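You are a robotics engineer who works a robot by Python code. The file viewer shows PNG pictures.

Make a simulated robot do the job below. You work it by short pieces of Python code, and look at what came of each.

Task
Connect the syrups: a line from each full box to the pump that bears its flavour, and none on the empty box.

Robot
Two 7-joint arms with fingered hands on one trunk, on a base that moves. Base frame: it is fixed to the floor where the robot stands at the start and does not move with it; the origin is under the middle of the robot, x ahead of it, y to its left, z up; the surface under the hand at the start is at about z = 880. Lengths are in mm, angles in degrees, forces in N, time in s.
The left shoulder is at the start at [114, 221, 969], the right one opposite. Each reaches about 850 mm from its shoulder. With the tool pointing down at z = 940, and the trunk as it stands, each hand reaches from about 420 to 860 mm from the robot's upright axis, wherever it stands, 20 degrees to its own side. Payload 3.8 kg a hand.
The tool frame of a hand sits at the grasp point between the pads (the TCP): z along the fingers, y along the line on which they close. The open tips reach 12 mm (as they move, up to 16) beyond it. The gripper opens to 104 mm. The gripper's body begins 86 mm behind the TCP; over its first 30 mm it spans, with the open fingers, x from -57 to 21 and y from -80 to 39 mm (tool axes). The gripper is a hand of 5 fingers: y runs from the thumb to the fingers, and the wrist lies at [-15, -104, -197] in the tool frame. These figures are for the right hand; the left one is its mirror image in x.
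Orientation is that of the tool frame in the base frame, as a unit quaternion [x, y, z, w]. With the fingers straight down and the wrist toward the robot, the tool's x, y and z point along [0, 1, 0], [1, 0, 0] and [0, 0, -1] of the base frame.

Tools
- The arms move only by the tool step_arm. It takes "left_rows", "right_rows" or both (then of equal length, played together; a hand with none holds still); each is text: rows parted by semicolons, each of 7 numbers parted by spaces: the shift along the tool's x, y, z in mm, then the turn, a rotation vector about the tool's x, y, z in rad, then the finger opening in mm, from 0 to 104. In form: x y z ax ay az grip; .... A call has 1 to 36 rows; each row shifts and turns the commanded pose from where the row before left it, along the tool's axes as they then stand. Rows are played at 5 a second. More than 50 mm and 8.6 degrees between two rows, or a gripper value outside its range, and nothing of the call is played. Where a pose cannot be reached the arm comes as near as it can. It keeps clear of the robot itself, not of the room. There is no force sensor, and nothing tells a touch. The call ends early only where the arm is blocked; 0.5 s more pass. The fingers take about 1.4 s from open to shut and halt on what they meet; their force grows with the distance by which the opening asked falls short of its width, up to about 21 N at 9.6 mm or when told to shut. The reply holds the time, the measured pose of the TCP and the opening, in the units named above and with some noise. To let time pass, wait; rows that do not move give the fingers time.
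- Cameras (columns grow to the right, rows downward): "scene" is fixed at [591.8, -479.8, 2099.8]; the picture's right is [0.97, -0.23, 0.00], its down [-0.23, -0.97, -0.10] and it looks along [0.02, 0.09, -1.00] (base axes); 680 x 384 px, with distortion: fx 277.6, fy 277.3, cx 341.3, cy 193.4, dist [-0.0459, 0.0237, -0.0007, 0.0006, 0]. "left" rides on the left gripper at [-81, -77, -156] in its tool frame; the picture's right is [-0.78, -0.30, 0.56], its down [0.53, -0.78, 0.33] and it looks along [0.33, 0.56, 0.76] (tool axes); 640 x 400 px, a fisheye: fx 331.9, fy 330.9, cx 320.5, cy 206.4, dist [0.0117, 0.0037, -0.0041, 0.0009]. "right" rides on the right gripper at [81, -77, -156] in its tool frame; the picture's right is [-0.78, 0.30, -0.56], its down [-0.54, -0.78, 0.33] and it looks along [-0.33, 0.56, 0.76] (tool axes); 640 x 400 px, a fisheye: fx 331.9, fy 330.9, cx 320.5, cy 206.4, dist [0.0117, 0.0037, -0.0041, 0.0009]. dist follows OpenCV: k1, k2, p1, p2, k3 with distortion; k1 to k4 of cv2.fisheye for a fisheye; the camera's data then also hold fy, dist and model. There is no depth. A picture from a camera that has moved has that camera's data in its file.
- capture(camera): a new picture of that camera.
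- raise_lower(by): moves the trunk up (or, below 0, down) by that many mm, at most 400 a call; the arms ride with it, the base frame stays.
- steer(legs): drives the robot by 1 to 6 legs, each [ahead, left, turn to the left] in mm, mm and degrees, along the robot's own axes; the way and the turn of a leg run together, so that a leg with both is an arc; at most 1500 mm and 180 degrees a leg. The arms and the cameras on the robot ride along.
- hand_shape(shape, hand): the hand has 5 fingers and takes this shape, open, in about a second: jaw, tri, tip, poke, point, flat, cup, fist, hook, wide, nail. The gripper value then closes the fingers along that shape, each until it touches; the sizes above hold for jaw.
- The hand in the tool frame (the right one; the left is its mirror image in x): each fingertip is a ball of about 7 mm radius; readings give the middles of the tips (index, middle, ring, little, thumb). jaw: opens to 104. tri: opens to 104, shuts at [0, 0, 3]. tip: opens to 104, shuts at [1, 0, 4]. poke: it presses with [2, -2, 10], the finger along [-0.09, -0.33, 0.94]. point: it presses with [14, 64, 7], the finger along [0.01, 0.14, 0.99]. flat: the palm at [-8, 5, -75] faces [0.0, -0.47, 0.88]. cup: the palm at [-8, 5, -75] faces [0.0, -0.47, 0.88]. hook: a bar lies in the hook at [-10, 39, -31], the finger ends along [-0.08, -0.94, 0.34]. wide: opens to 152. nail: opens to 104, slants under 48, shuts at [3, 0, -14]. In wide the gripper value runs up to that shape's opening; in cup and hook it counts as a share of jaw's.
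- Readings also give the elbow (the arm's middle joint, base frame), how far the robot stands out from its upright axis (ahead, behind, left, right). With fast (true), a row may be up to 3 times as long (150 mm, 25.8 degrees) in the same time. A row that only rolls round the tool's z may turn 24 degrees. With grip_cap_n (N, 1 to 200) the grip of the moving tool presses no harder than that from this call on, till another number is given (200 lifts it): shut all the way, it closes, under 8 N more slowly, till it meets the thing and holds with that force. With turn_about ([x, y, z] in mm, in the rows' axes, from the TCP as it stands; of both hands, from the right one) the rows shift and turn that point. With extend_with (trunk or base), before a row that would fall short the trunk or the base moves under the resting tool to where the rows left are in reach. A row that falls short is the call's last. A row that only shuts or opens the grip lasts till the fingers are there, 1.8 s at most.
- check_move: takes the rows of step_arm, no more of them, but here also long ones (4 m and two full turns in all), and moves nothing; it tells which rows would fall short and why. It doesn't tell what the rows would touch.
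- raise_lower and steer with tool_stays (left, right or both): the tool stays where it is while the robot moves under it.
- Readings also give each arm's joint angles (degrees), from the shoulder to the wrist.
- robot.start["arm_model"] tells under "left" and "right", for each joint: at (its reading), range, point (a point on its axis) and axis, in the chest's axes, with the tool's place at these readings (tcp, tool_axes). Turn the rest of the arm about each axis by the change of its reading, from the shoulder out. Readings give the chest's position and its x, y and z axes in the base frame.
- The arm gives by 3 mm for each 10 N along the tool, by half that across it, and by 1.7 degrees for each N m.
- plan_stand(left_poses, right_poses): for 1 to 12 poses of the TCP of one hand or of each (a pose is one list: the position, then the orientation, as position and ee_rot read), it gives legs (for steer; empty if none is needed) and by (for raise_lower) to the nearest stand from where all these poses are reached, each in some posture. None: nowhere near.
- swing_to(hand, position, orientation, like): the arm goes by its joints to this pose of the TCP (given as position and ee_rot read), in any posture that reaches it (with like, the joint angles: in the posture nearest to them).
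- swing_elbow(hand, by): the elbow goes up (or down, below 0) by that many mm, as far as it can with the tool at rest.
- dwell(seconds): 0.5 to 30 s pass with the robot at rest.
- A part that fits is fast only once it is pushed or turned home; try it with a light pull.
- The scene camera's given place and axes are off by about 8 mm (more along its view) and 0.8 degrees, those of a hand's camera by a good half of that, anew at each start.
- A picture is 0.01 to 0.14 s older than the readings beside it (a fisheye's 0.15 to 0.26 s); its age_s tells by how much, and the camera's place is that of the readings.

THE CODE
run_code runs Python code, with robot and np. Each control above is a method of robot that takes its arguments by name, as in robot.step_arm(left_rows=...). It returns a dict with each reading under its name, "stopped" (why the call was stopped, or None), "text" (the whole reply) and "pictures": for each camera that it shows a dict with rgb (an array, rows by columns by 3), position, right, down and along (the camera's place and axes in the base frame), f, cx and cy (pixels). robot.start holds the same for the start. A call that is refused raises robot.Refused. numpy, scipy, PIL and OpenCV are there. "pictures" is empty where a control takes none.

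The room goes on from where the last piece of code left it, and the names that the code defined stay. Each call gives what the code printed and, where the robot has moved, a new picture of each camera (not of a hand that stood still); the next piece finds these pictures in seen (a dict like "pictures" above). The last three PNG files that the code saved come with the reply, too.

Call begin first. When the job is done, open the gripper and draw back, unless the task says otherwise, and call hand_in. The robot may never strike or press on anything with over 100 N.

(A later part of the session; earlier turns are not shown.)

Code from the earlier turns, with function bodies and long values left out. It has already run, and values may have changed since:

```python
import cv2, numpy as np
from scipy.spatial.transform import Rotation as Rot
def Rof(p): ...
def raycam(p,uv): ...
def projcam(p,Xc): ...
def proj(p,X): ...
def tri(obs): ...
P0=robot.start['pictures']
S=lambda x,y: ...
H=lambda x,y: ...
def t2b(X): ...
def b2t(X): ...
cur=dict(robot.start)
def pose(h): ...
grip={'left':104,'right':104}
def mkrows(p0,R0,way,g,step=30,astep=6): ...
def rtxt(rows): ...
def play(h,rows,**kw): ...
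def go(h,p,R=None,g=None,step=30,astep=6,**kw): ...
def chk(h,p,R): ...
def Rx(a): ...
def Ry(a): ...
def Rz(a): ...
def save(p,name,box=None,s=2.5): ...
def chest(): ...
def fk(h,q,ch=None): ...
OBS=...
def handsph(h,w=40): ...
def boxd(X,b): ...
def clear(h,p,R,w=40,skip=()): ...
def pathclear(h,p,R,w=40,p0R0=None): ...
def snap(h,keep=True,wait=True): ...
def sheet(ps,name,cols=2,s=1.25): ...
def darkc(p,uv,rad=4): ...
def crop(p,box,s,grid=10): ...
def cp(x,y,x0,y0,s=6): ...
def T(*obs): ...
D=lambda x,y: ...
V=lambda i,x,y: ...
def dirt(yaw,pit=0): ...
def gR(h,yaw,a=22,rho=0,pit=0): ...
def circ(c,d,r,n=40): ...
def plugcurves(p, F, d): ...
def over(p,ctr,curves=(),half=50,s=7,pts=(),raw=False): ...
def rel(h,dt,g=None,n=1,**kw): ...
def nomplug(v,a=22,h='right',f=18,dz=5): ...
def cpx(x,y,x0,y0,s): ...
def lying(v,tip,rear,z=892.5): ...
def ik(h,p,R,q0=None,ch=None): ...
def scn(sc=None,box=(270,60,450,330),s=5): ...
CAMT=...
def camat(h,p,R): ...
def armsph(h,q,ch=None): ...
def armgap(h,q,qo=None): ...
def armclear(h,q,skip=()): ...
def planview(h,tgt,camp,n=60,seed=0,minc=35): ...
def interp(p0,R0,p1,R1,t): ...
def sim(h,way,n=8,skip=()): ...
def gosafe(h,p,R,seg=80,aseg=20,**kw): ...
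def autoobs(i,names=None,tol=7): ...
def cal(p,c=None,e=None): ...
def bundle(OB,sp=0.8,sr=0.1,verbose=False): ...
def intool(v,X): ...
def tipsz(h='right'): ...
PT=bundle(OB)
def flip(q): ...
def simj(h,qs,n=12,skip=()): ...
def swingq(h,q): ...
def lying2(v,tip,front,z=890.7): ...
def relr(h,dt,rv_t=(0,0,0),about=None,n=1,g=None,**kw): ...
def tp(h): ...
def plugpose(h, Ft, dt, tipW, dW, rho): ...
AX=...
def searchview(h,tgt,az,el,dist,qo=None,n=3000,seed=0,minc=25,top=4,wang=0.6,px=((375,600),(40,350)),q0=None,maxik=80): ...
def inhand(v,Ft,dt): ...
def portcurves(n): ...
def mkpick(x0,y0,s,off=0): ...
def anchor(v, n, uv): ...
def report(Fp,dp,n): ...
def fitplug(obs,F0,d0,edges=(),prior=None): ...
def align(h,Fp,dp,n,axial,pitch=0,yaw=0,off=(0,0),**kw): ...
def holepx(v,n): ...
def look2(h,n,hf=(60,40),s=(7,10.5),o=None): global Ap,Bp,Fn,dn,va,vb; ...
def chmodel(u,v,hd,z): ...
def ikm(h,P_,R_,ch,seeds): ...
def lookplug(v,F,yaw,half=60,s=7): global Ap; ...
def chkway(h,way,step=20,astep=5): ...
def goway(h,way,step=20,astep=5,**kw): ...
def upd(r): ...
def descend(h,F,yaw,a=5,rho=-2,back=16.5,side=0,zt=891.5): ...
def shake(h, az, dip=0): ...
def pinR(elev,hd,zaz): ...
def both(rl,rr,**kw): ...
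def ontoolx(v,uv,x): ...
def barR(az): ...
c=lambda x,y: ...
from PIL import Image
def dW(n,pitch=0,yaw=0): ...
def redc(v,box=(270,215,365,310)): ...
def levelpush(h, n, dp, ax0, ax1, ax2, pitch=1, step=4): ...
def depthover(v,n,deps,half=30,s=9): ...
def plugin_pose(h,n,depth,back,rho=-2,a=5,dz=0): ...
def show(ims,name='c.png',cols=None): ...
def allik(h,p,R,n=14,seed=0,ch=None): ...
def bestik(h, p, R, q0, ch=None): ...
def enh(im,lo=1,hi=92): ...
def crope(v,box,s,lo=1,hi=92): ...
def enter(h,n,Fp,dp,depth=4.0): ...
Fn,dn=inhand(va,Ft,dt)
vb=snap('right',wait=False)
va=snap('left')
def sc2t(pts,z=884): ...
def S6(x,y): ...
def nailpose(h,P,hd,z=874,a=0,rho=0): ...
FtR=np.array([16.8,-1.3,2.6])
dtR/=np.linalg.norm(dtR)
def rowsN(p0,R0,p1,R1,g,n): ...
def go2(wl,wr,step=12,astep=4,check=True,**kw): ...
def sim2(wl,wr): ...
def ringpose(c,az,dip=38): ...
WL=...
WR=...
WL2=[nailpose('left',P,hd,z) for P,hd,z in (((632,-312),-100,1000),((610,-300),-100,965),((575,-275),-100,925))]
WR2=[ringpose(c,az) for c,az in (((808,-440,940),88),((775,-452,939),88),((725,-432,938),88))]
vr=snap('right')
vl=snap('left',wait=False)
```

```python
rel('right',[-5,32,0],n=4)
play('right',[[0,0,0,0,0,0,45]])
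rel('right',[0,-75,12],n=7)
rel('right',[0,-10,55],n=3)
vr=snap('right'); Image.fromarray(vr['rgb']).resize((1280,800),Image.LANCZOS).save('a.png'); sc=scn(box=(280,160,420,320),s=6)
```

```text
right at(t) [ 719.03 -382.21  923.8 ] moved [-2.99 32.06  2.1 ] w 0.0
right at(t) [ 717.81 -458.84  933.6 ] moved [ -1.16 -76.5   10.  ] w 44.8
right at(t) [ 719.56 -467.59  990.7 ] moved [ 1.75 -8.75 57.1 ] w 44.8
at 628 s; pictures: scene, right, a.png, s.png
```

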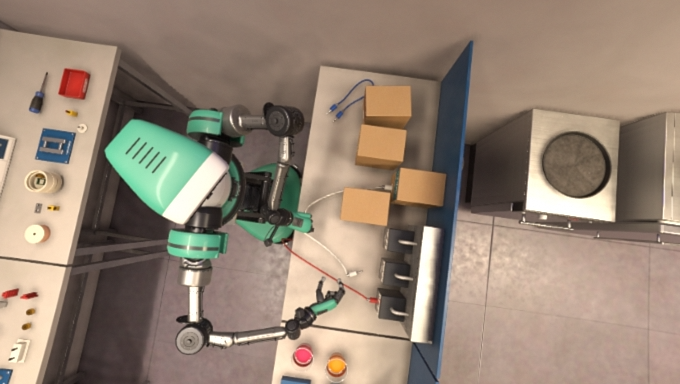

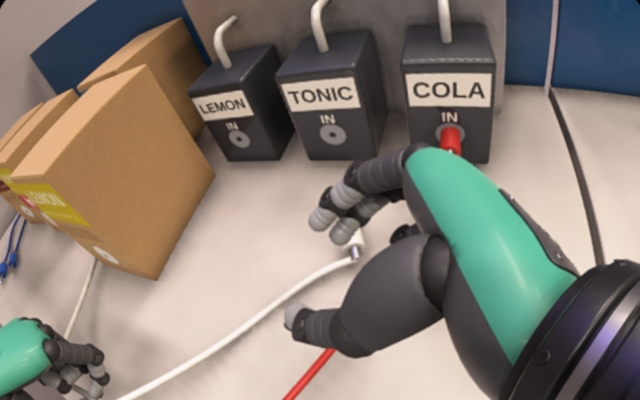

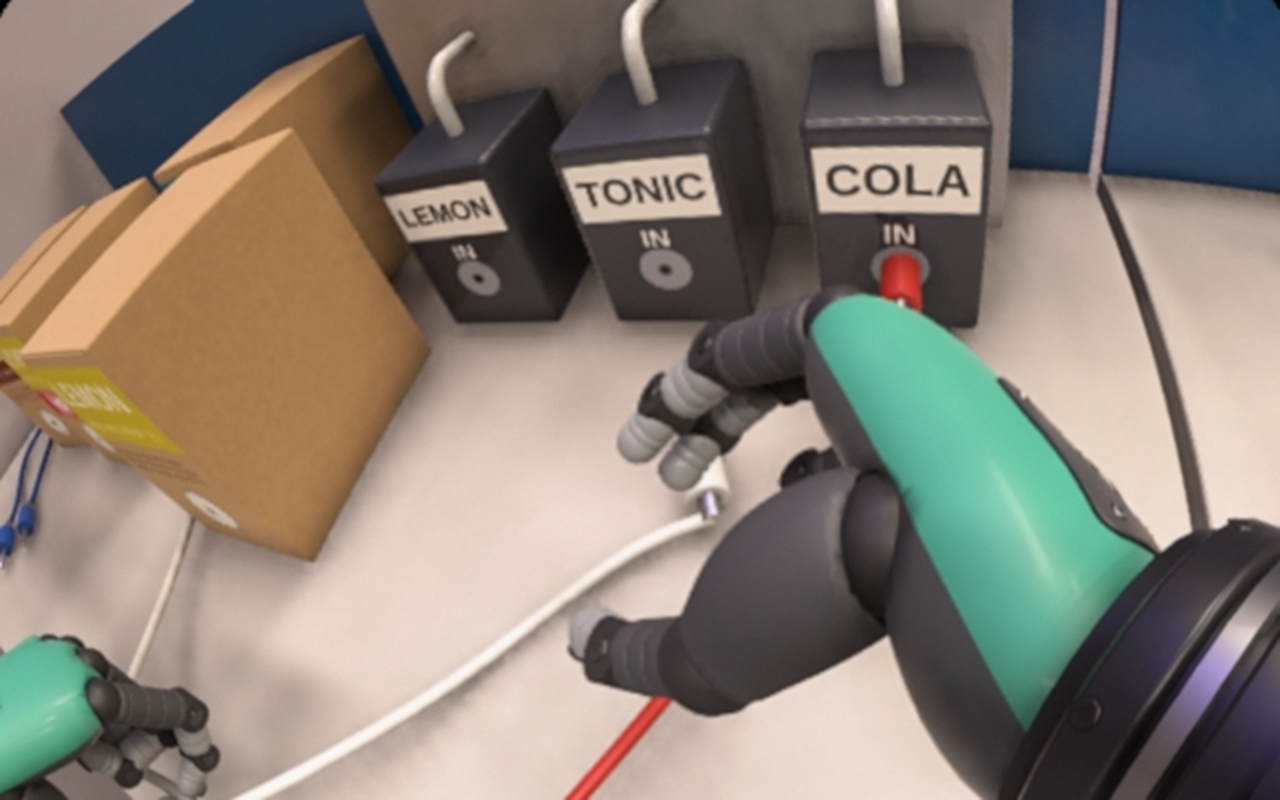

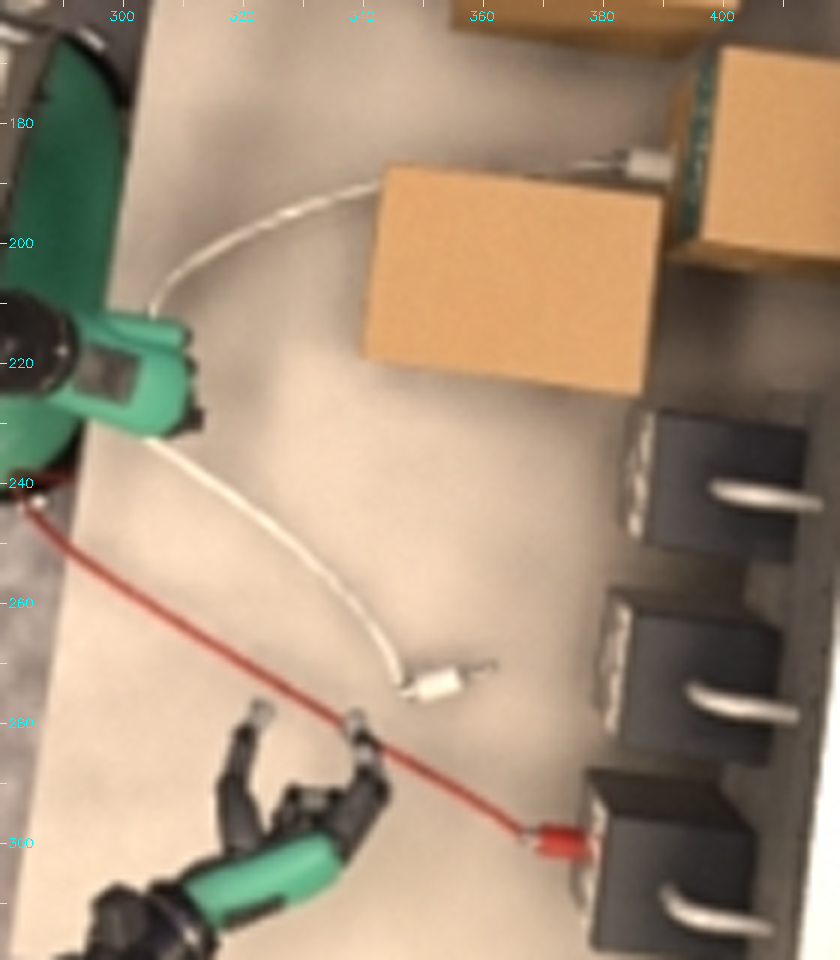

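```python
Rg=gR('right',20,5,-2); p0,R0=pose('right')
way=[(t2b([770,-470,1000]),interp(p0,R0,p0,Rg,0.6)[1]),(t2b([795,-440,960]),Rg)]
sim('right',way); goway('right',way,step=20,astep=4)
r=upd(robot.raise_lower(by=-100,tool_stays='both')); print(r['stopped'],b2t(cur['chest position']))
for h in ('left','right'): print(h,b2t(pose(h)[0]),cur[h+'_joint angles'],b2t(cur[h+'_elbow']))
v=snap('right'); lookplug(v,np.array([815,-432,890.7]),22)
```

```text
to [ 770. -470. 1000.] ikerr 0.0 gap 154 (np.float64(88.0), 'table') elbow vmax -656 q [ 98.  73. -83. 110.  63. -73.  93.]
to [ 795. -440.  960.] ikerr 0.0 gap 115 (np.float64(67.0), 'table') elbow vmax -569 q [ 100.   45.  -90.   91.   54. -104.  114.]
right at [ 793.03 -440.78  959.5 ] err [-1.97 -0.78 -0.5 ] ang 0.45 elbow [ 480.63 -569.27 1144.7 ] q [97.0, 45.3, -87.5, 91.9, 51.8, -104.3, 113.8]
None [ 252.47 -166.59 1037.4 ]
left [ 576.68 -272.    926.6 ] [139.6, 9.7, -93.1, 119.6, -97.5, 82.4, -78.4] [ 534.05   80.43 1185.5 ]
right [ 793.55 -441.01  960.6 ] [120.9, 48.8, -86.8, 98.6, 62.3, -115.1, 110.8] [ 502.49 -581.01 1076.8 ]
crop origin 186 216 scale 7
at 635 s; pictures: scene, right, c.png
```

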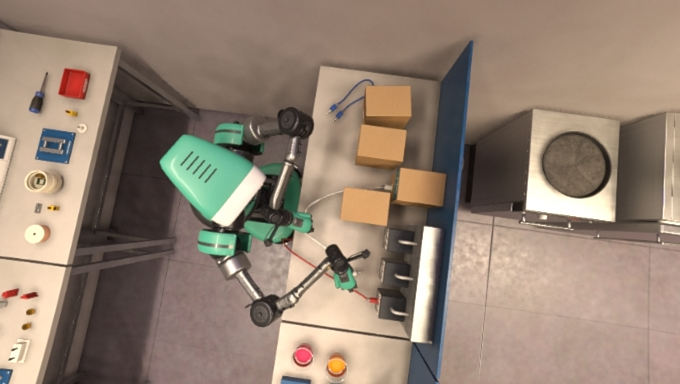

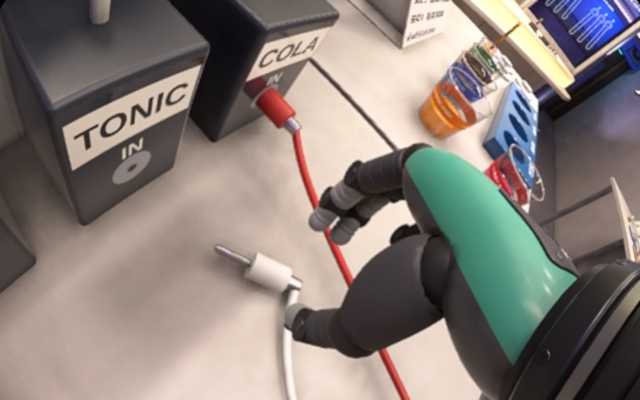

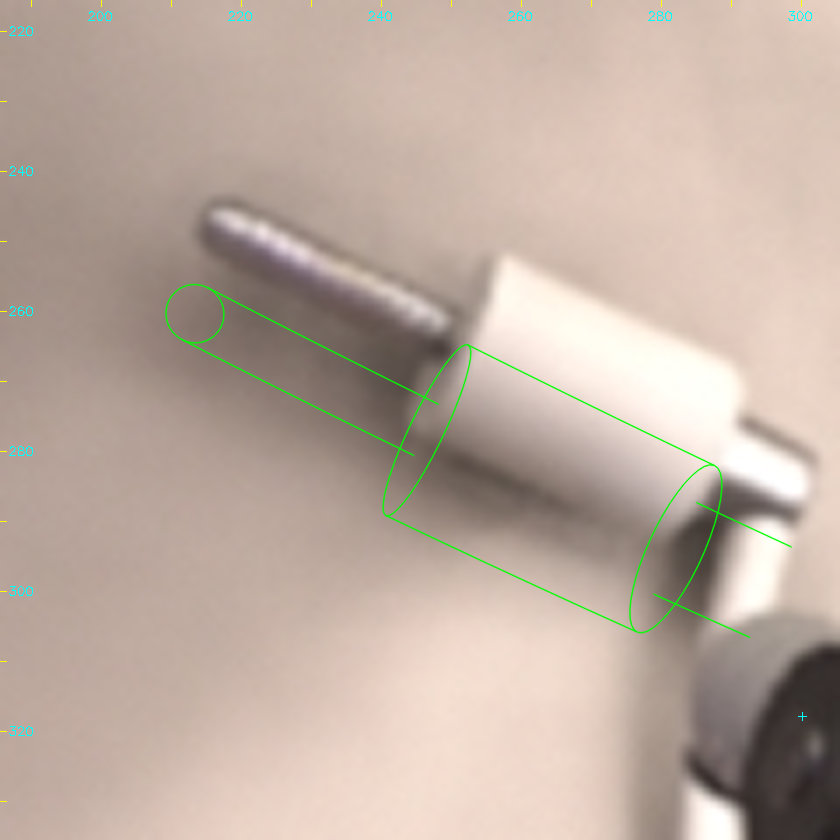

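```python
Fw2,yw2=lying2(v,Ap(224,226),Ap(456,343)); print(Fw2,yw2)
def los(c,X,h,p,R,w=17):
    s=handsph(h,w); C=p+s[:,:3]@R.T; d=X-c; t=np.clip((C-c)@d/(d@d),0,1); m=(np.linalg.norm(c+t[:,None]*d-C,axis=1)-s[:,3]).min()
    P=b2t(c+np.linspace(0,0.93,40)[:,None]*d); b=min(boxd(P,OBS[n]).min() for n in ('lemon','empty','cola','tonic','panel','t1','t2','t3'))
    return round(m,1),round(b,1)
RHO=30
pE,RE=plugpose('right',FtR,dtR,PT['pt']-12*AX['pt'],dW('pt',9),RHO); qE,e,_=ik('right',pE,RE,[127,26,-110,55,98,-95,112]); print(qE.round(),e)
pH,RH=plugpose('right',FtR,dtR,PT['pt']+30*AX['pt'],AX['pt'],RHO); qH,e,_=ik('right',pH,RH,qE); print(qH.round(),e)
res=searchview('left',b2t(PT['pt'])-[12,0,0],(100,135),(15,50),(190,320),qo=qE,n=5000,minc=20,top=8,wang=0.6,px=((400,590),(60,340)),maxik=60)
for r_ in res:
    c=r_['p']+r_['R']@CAMT['left'][0]; print(b2t(c).round(),los(c,PT['pt']-15*AX['pt'],'right',pE,RE),los(c,PT['pt']-28*AX['pt'],'right',pE,RE),los(c,PT['pt'],'right',pE,RE),'gapH %.0f'%armgap('left',r_['q'],qH))
```

```text
len 27.583218779312805
[ 819.59 -441.27  890.7 ] 22.3857565623287
[ 132.   45. -109.   80.   94.  -86.  127.] 0.002432202890360424
[ 126.   28. -107.   49.  100.  -95.  112.] 0.004489080519708097
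az 132 el 48 D 233 ang 121 [ 742.39 -384.46  940.7 ] [570. 192.] [123.  -6. -90.  64. -75.  80.  -6.] gap 40 (np.float64(31.1), 'table')
az 132 el 43 D 252 ang 119 [ 747.63 -397.73  958.28] [507. 130.] [119.   4. -88.  81. -87.  62.  -3.] gap 44 (np.float64(21.3), 'lemon')
az 120 el 39 D 304 ang 88 [ 936.22 -323.63 1112.94] [569. 251.] [ 135.   -3. -127.   38. -148.  -36. -109.] gap 51 (np.float64(22.5), 'lemon')
az 123 el 43 D 318 ang 73 [ 914.15 -332.41 1077.4 ] [470. 310.] [ 133.   -9. -136.   29. -148.  -45.  -77.] gap 37 (np.float64(23.5), 'lemon')
az 117 el 44 D 308 ang 111 [ 946.14 -337.2  1140.36] [537.  88.] [ 135.  -19. -145.   13. -160.  -48. -116.] gap 33 (np.float64(42.5), 'lemon')
76 candidates
[ 800. -291. 1098.] (np.float64(16.6), np.float64(69.7)) (np.float64(10.7), np.float64(69.7)) (np.float64(23.8), np.float64(69.7)) gapH 63
[ 781. -270. 1097.] (np.float64(17.7), np.float64(50.3)) (np.float64(9.4), np.float64(50.3)) (np.float64(24.3), np.float64(50.3)) gapH 84
[ 787. -203. 1118.] (np.float64(24.7), np.float64(17.9)) (np.float64(14.5), np.float64(17.9)) (np.float64(36.2), np.float64(17.9)) gapH 16
[ 780. -213. 1144.] (np.float64(23.9), np.float64(37.8)) (np.float64(13.5), np.float64(37.8)) (np.float64(34.0), np.float64(37.8)) gapH 10
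[ 804. -209. 1138.] (np.float64(27.0), np.float64(32.5)) (np.float64(16.4), np.float64(32.5)) (np.float64(38.9), np.float64(32.5)) gapH -15
at 635 s; pictures: none, as the robot has not moved
```

```python
def searchview2(h,n,pE,RE,qE,qH,az,el,dist,N=6000,seed=0,minc=20,wang=1.0,top=5,px=((390,600),(40,360)),tips=(-15,-26),lmin=(4,-1),maxik=50,R0=None,q0=None):
    o='right' if h=='left' else 'left'; rng=np.random.default_rng(seed); c,Rc=CAMT[h]; R0=pose(h)[1] if R0 is None else R0; out=[]; tgt=PT[n]-12*AX[n]; cams=[]
    while len(cams)<60 and N>0:
        a,e,D=rng.uniform(*az),rng.uniform(*el),rng.uniform(*dist); w=-t2b(dirt(a,e)); camp=tgt-D*w; N-=5
        ls=[los(camp,PT[n]+t*AX[n],o,pE,RE) for t in tips]
        if all(l[0]>=m and l[1]>3 for l,m in zip(ls,lmin)): cams.append((a,e,D,w,camp))
    for a,e,D,w,camp in cams:
        for k in range(70):
            x,y=rng.uniform(*px[0]),rng.uniform(*px[1])
            if h=='right': x=640-x
            R=Rot.from_rotvec(w*rng.uniform(-np.pi,np.pi)).as_matrix()@Rot.align_vectors([w],[Rc@raycam(P0[h],(x,y))[0]])[0].as_matrix(); p=camp-R@c
            ang=np.degrees(Rot.from_matrix(R0.T@R).magnitude())
            if ang>135 or clear(h,p,R)[0][0]<minc: continue
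            out.append((0.4*D+wang*ang+e+abs(abs((a+180)%360-180)-90),p,R,(x,y),a,e,D,ang))
    out.sort(key=lambda t:t[0]); res=[]
    for sc_,p,R,pxy,a,e,D,ang in out[:maxik]:
        q,er,elb=ik(h,p,R,q0)
        if er>0.5 or elb[1]>390: continue
        g=min(armgap(h,q,qE),armgap(h,q,qH)); ac=armclear(h,q)
        if g<minc or ac[0]<minc: continue
        res.append(dict(p=p,R=R,q=q)); print('az %.0f el %.0f D %.0f ang %.0f'%(a,e,D,ang),b2t(p).round(),'cam',b2t(p+R@c).round(),np.round(pxy),q.round(),'gap %.0f'%g,ac)
        if len(res)>=top: break
    print(len(cams),len(out),'candidates'); return res
res=searchview2('left','pt',pE,RE,qE,qH,(115,150),(22,48),(200,330),maxik=90)
```

```text
az 145 el 48 D 324 ang 37 [ 864. -322. 1038.] cam [ 725. -282. 1165.] [407. 258.] [ 122.   10.  -86.   69.  -96.   42. -147.] gap 24 (np.float64(21.3), 'lemon')
az 116 el 43 D 319 ang 76 [ 974. -282. 1114.] cam [ 804. -197. 1143.] [585. 173.] [ 137.   -9. -143.   28. -151.  -36.  -89.] gap 60 (np.float64(20.7), 'panel')
az 120 el 47 D 316 ang 69 [ 952. -326. 1112.] cam [ 797. -222. 1157.] [543. 342.] [ 131.   -9. -135.   25. -144.  -37.  -78.] gap 42 (np.float64(28.8), 't1')
az 116 el 43 D 319 ang 78 [ 970. -289. 1114.] cam [ 804. -197. 1143.] [579. 183.] [ 134.  -11. -143.   22. -152.  -40.  -89.] gap 53 (np.float64(25.3), 'panel')
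az 132 el 45 D 321 ang 63 [ 931. -302. 1121.] cam [ 753. -238. 1153.] [567. 329.] [ 124.   13.  -91.   64.  -97.   14. -167.] gap 49 (np.float64(36.9), 'lemon')
60 379 candidates
at 635 s; pictures: none, as the robot has not moved
```

```python
RBar=barR(-60); qBar=[92,-1.5,-70,89,-115,57,10]
res=searchview2('left','pt',pE,RE,qE,qH,(122,146),(12,32),(200,290),maxik=70,R0=RBar,q0=qBar,wang=0.5,minc=18,top=6)
```

```text
az 140 el 30 D 211 ang 18 [ 747. -479. 1001.] cam [ 764. -290. 1032.] [562.  48.] [  91.   -5.  -64.   81. -115.   51.   20.] gap 20 (np.float64(26.4), 'table')
az 141 el 30 D 224 ang 15 [ 718. -465.  981.] cam [ 754. -286. 1039.] [594.  64.] [  92.   -3.  -65.   84. -109.   59.   15.] gap 47 (np.float64(29.6), 'lemon')
60 209 candidates
at 635 s; pictures: none, as the robot has not moved
```

```python
W=res[1]
play('right',[[0,0,0,0,0,0,36]])
descend('right',Fw2,yw2,back=17,zt=892.6)
play('right',[[0,0,0,0,0,0,28]])
v=snap('right'); lookplug(v,Fw2,yw2); print(intool(v,t2b(Fw2)), v['tR'].T@t2b(dirt(yw2)), tipsz('right'),cur['right_joint angles'])
p0,R0=pose('left'); pW0=t2b([640,-335,985])
wayL=[(t2b([585,-255,965]),R0),(t2b([600,-265,975]),interp(p0,R0,p0,W['R'],0.5)[1]),(pW0,W['R'])]
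sim('left',wayL); print(chkway('left',wayL))
```

```text
right at(t) [ 804.59 -447.16  914.2 ] err [ 0.71  0.58 -0.8 ] ang 0.45 w 36.2 q [118.3, 50.1, -92.0, 99.1, 60.2, -108.1, 111.5]
right at(t) [ 804.4  -447.23  898.4 ] moved [ -0.19  -0.07 -15.8 ] w 36.2
right at(t) [ 804.62 -448.65  893.4 ] moved [ 0.22 -1.41 -5.  ] w 36.2
tips z [890.57 889.94 888.92] err [-0.75  0.9 ]
crop origin 231 193 scale 7
[17.03 -0.85  5.45] [ 1.   -0.01  0.09] [892.41 891.49 890.85] [116.2, 50.8, -92.5, 100.2, 58.9, -106.8, 112.9]
to [ 585. -255.  965.] ikerr 0.0 gap 81 (np.float64(36.5), 'table') elbow vmax 104 q [141.  14. -90. 119. -93.  84. -84.]
to [ 600. -265.  975.] ikerr 0.0 gap 81 (np.float64(55.8), 'lemon') elbow vmax 179 q [128.  29. -86. 116. -76.  71. -41.]
to [ 640. -335.  985.] ikerr 0.0 gap 53 (np.float64(9.5), 'lemon') elbow vmax 189 q [118.  30. -89. 120. -93.  38.  32.]
True
at 641 s; pictures: scene, right, c.png
```

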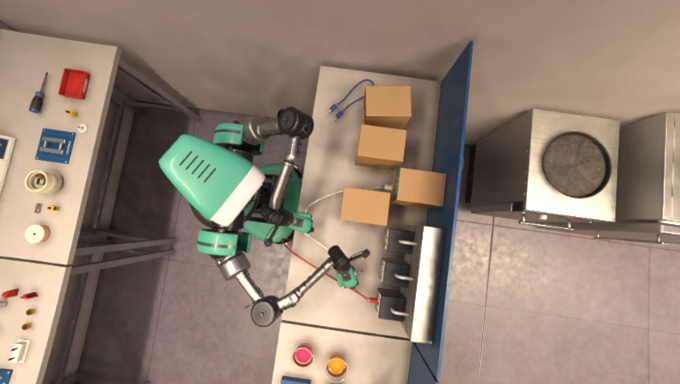

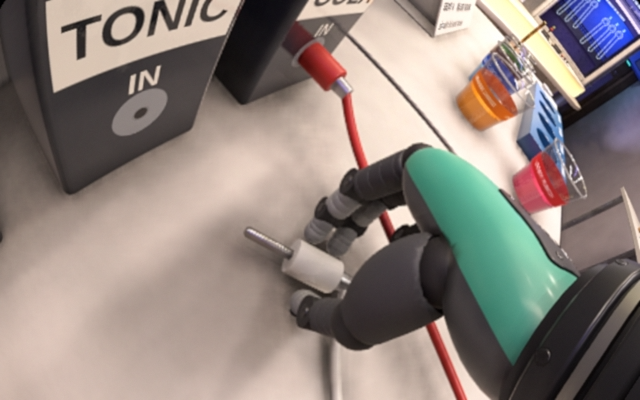

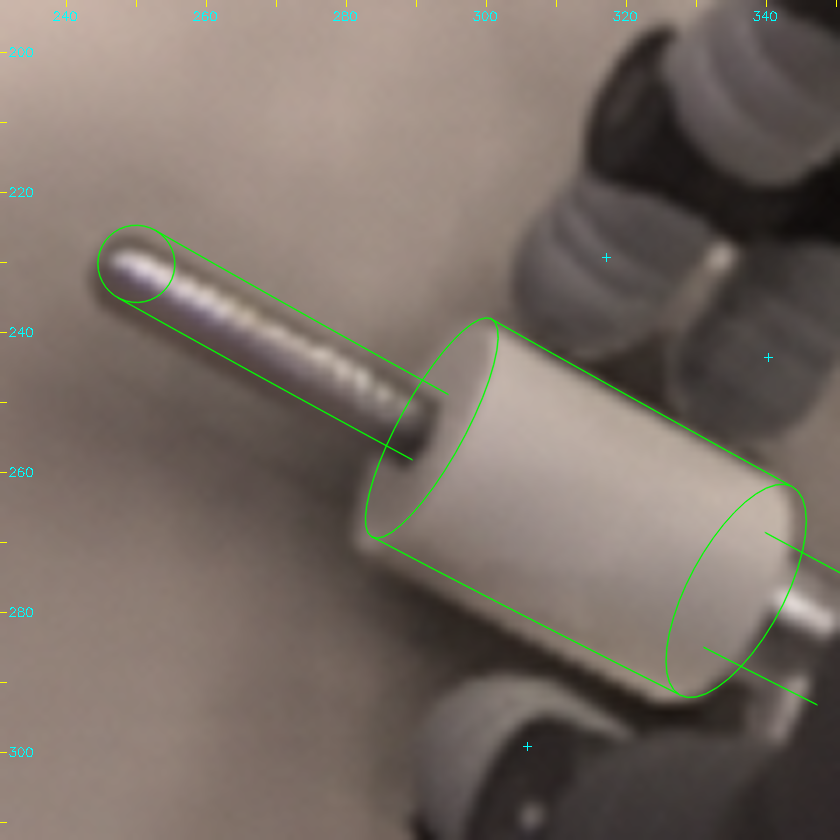

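```python
rel('right',0.6*dirt(yw2)+[0,0,-1.5])
Ft,dt=FtR.copy(),dtR.copy()
pr,Rr=pose('right'); pl,Rl=pose('left')
WLa=[(t2b([585,-255,965]),Rl),(t2b([590,-270,975]),interp(pl,Rl,pl,W['R'],0.5)[1]),(t2b([612,-350,980]),W['R'])]
WRa=[(pr,Rr)]*3
WLb=[(t2b([615,-375,975]),W['R']),(t2b([635,-440,972]),W['R']),(W['p'],W['R'])]
pm,Rm=interp(pr,Rr,pE,RE,0.6); pm[2]=920
WRb=[(pr+t2b([3,2,14]),interp(pr,Rr,pE,RE,0.12)[1]),(pm,Rm),(pE,RE)]
sim2(WLa+WLb,WRa+WRb)
```

```text
right at(t) [ 803.41 -449.11  892.8 ] moved [-0.29 -0.65 -1.9 ] w 26.7
gap 81 err 0.0 0.0 (np.float64(44.9), 'table') (np.float64(-0.1), 'table') [141.  14. -90. 119. -93.  84. -84.] [ 116.   51.  -93.  100.   59. -107.  113.]
gap 88 err 0.0 0.0 (np.float64(63.1), 'lemon') (np.float64(-0.1), 'table') [128.  29. -86. 117. -76.  71. -39.] [ 116.   51.  -93.  100.   59. -107.  113.]
gap 70 err 0.0 0.0 (np.float64(30.8), 'lemon') (np.float64(-0.1), 'table') [ 115.   27.  -87.  123. -102.   41.   41.] [ 116.   51.  -93.  100.   59. -107.  113.]
gap 70 err 0.0 0.0 (np.float64(32.2), 'table') (np.float64(4.0), 'table') [ 114.   22.  -87.  119. -104.   41.   43.] [ 117.   51.  -90.   98.   62. -107.  114.]
gap 58 err 0.0 0.0 (np.float64(29.2), 'table') (np.float64(14.5), 'table') [ 114.    9.  -88.  105. -104.   40.   41.] [ 115.   47.  -84.   86.   71. -103.  120.]
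gap 39 err 0.0 0.0 (np.float64(23.7), 'lemon') (np.float64(13.3), 'table') [110.   2. -84.  84. -90.  42.  18.] [112.  46. -80.  80.  78. -98. 126.]
at 642 s; pictures: scene
```

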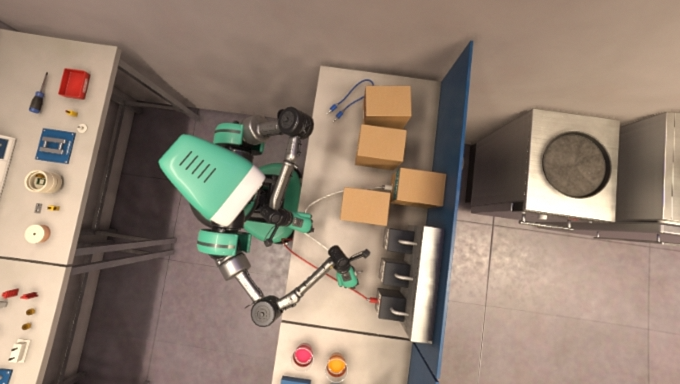

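```python
play('right',[[0,0,0,0,0,0,18.5]],grip_cap_n=11); tp('right')
v0=snap('right',wait=False)
rel('left',[5,0,-38],n=3); play('left',[[0,0,0,0,0,0,24]])
pl,Rl=pose('left')
goway('left',[(pl+[0,0,50],Rl)]+WLa,step=25,astep=8)
v1=snap('right'); tp('right')
show([crop(v0,(220,190,400,330),5),crop(v1,(220,190,400,330),5)],'a.png')
```

```text
right w 16.9 [  8.6  17.3   4.8  -9.2  17.3   3.7   0.2 -17.    2.6] t 642.5
left at(t) [ 582.82 -273.5   886.4 ] moved [  5.6   -0.64 -38.1 ] w 1.4
left at [ 612.06 -348.83  980.8 ] err [0.06 1.17 0.8 ] ang 0.26 elbow [ 549.57  170.58 1082.5 ] q [117.1, 27.5, -89.5, 123.7, -101.2, 38.0, 41.7]
right w 17.1 [  9.   15.7   4.1  -8.6  15.6   3.9  -0.3 -18.1   3. ] t 650.7
at 651 s; pictures: scene, right, left, a.png
```

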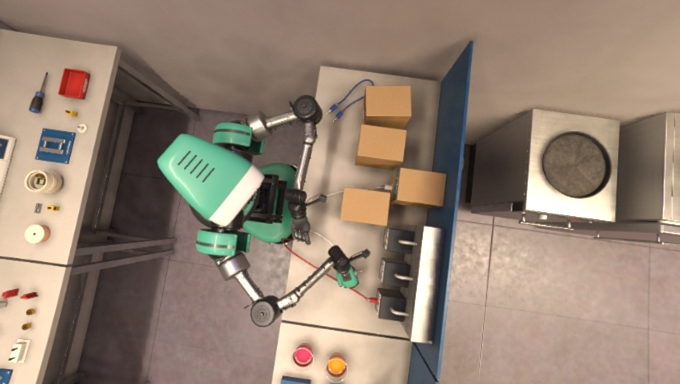

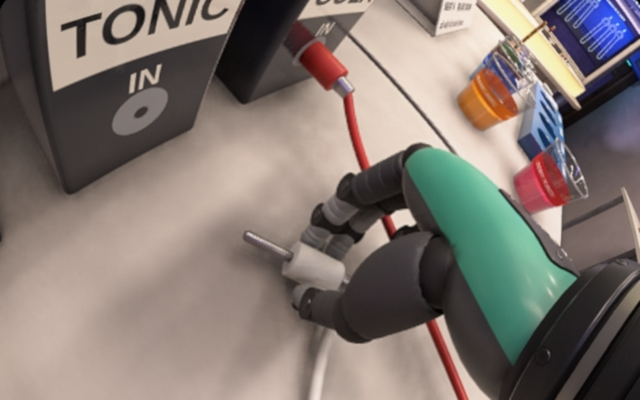

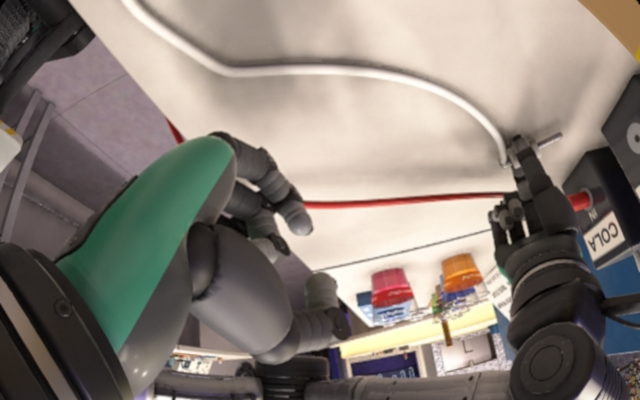

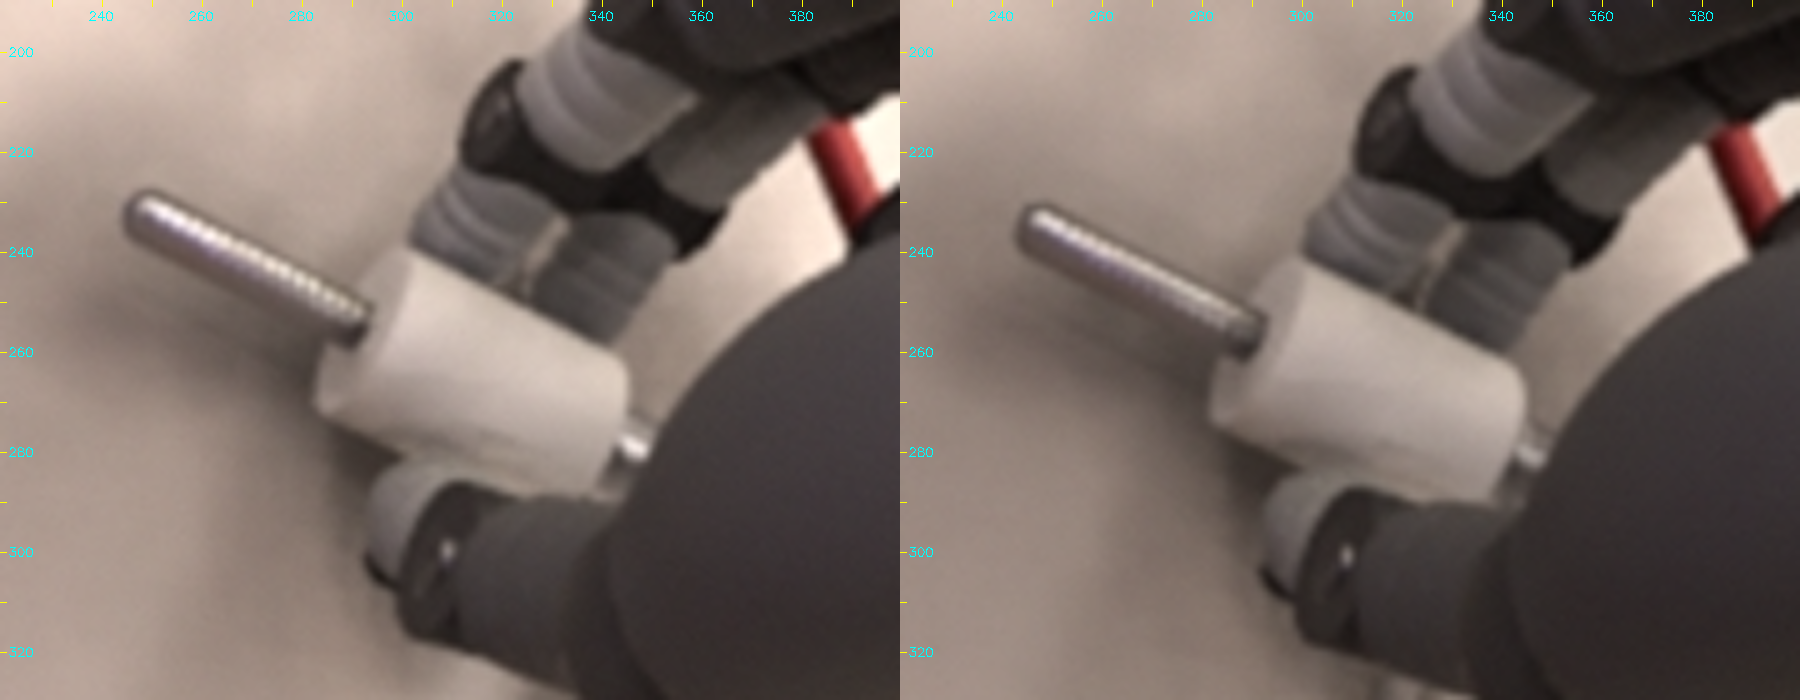

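```python
import inspect
r=play('right',[[0,0,0,0,0,0,0]],grip_cap_n=11); print(r['right_width'])
r=go2(WLb,WRb); print(r['right_width'],r['time_s'])
Ft,dt=FtR,dtR
look2('right','pt',hf=(70,40),s=(6,10.5))
```

```text
17.8
17 rows None L [ 717.01 -464.28  979.2 ] [-0.71  0.84 -1.62] R [ 857.03 -406.57  918.5 ] [-1.33  1.62 -0.02]
17.9 655.5
crop origin 204 174 scale 6
crop origin 536 11 scale 10.5
at 656 s; pictures: scene, right, left, c.png, d.png
```

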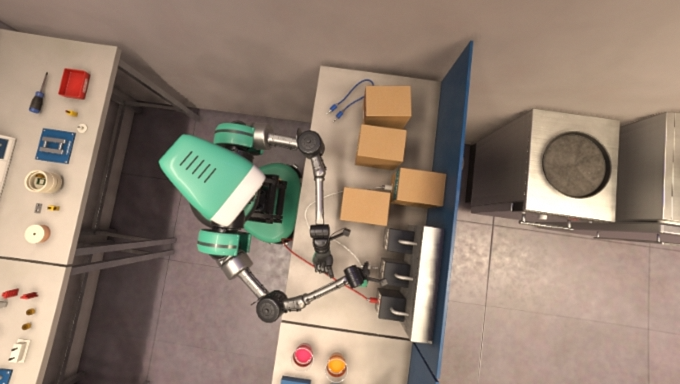

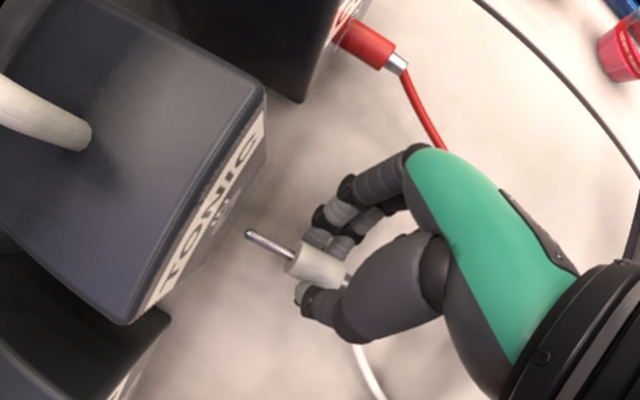

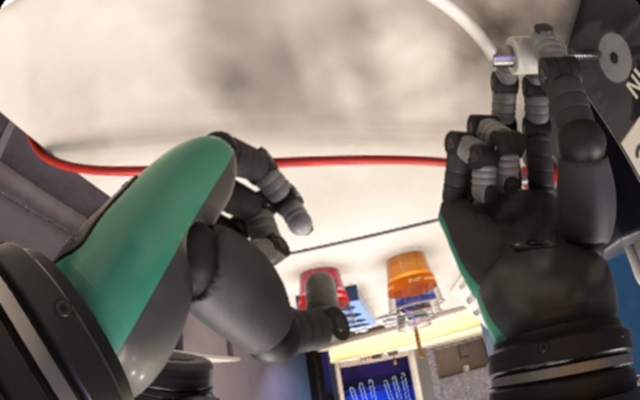

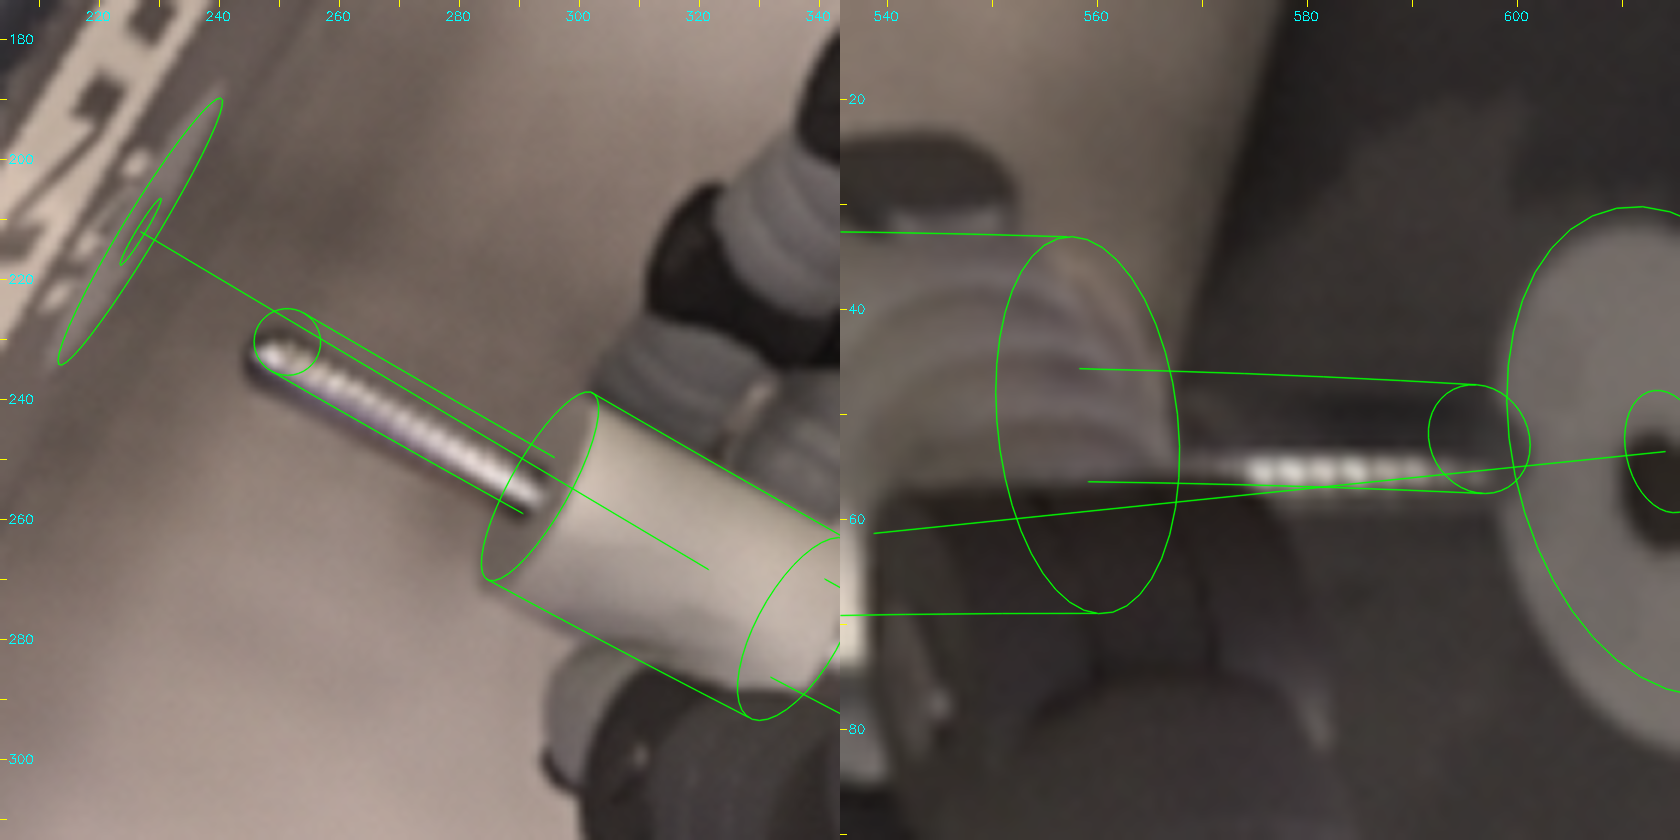

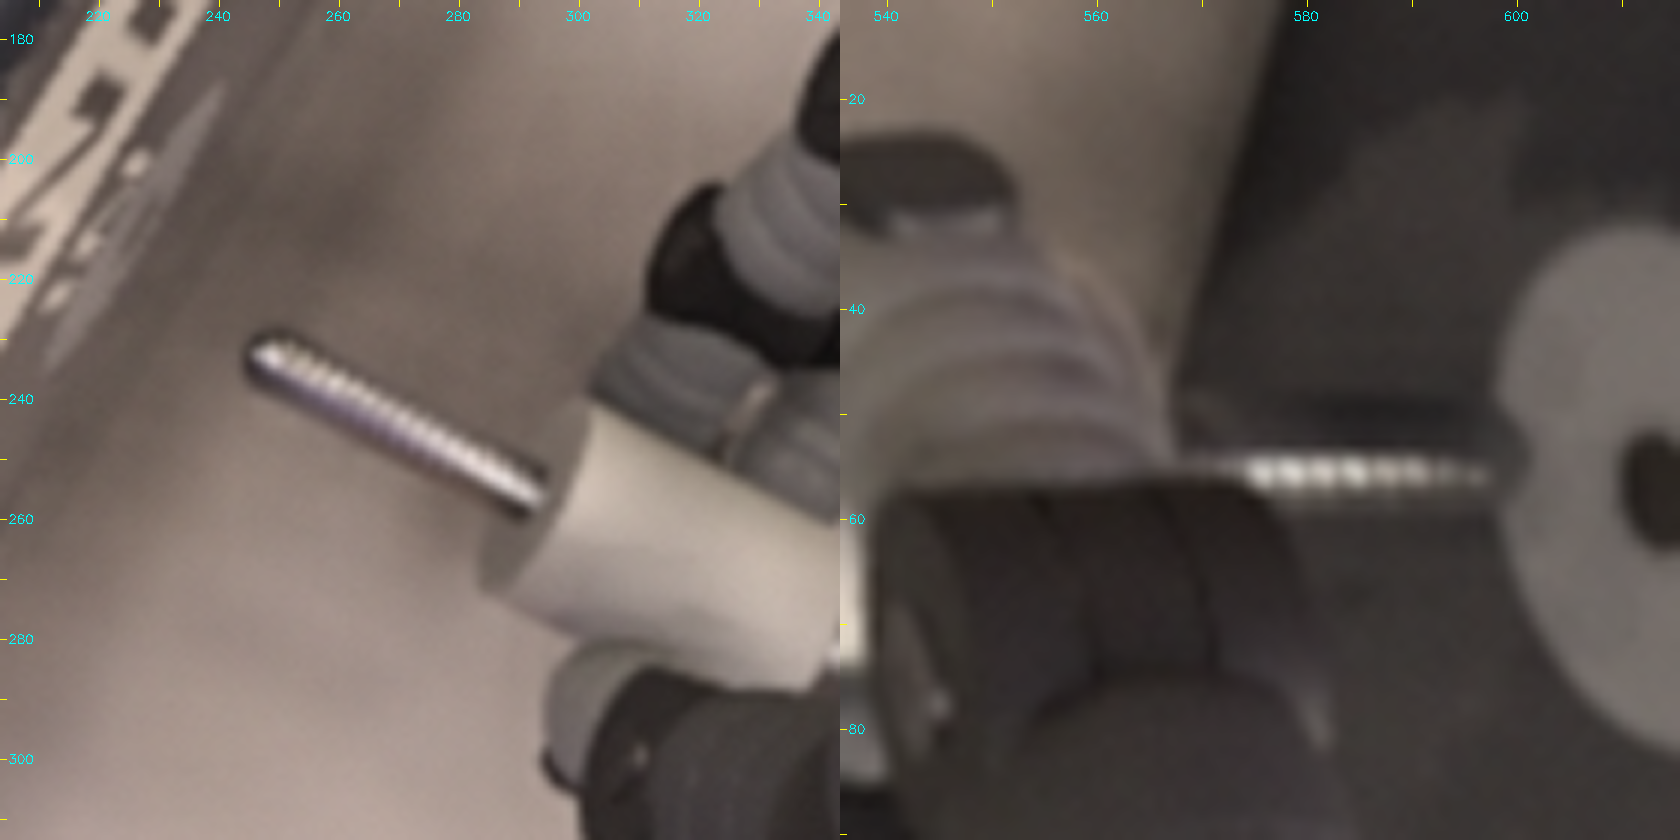

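```python
show([crop(vb,(590,25,640,90),14),crop(va,(200,180,260,245),14)],'c.png')
A=anchor(va,'pt',Ap(134,229)); B=anchor(vb,'pt',Bp(1662,490))
Fp,dp=fitplug([(A,27,Ap(275,358)),(A,0,Ap(536,494)),(B,27,Bp(1479,456))],Fn,dn,edges=[(B,3,Bp(1280,396)),(B,3,Bp(1280,508))],prior=[3,3,1.2,.2,.04])
report(Fp,dp,'pt')
```

```text
right anchor shift [-0.58 -0.11 -0.07]
left anchor shift [ 0.45  1.86 -1.23]
res px [ 0.2  0.2 -0.5 -0.1 -0.1 -0.1  0.2 -0.1]
tip (axial,left,up) [-14.02   3.47  -0.13] yaw 2.3 pitch 8.8 front [-43.64   2.27  -4.71]
at 656 s; pictures: c.png
```

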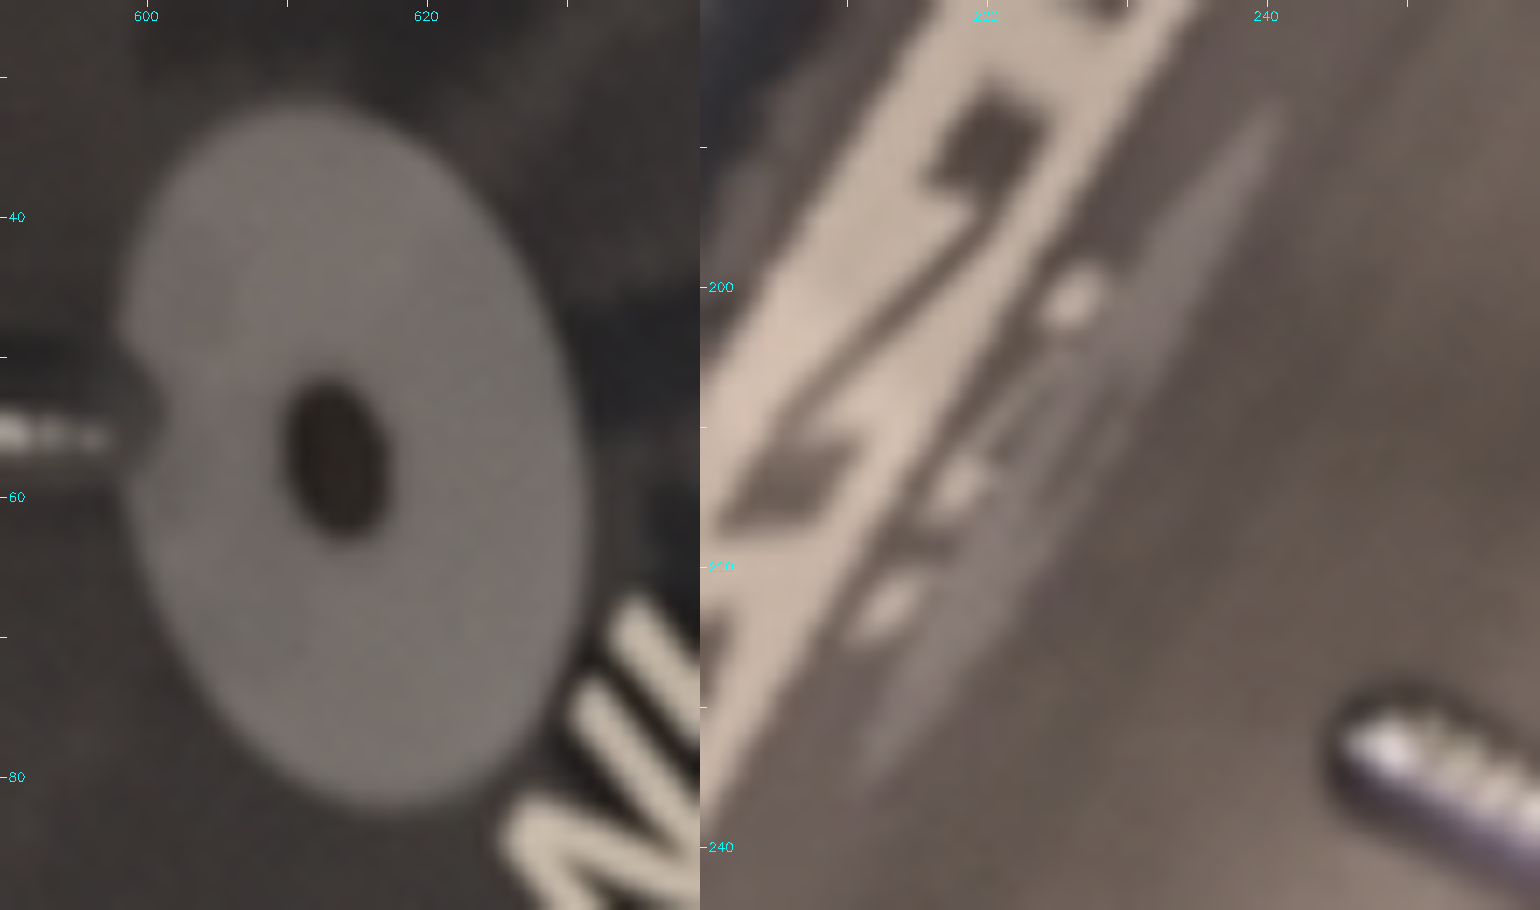

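```python
A=anchor(va,'pt',np.array([226.3,211.2])); B=anchor(vb,'pt',np.array([613.5,57.5]))
Fp,dp=fitplug([(A,27,Ap(275,358)),(A,0,Ap(536,494)),(B,27,Bp(1479,456))],Fn,dn,edges=[(B,3,Bp(1280,396)),(B,3,Bp(1280,508))],prior=[3,3,1.2,.2,.04])
report(Fp,dp,'pt')
enter('right','pt',Fp,dp,4)
look2('right','pt',hf=(70,40),s=(6,10.5))
```

```text
right anchor shift [-0.56  0.25 -0.05]
left anchor shift [ 0.63  2.09 -1.21]
res px [ 0.2  0.2 -0.5 -0.1 -0.1 -0.1  0.1 -0.1]
tip (axial,left,up) [-14.     3.82   0.01] yaw 2.3 pitch 8.8 front [-43.62   2.62  -4.59]
right w 16.6 [  7.5  14.2   3.8 -10.   14.4   3.7  -0.7 -15.4   3.1] t 657.4
crop origin 205 172 scale 6
crop origin 557 17 scale 10.5
at 658 s; pictures: scene, right, c.png, d.png
```

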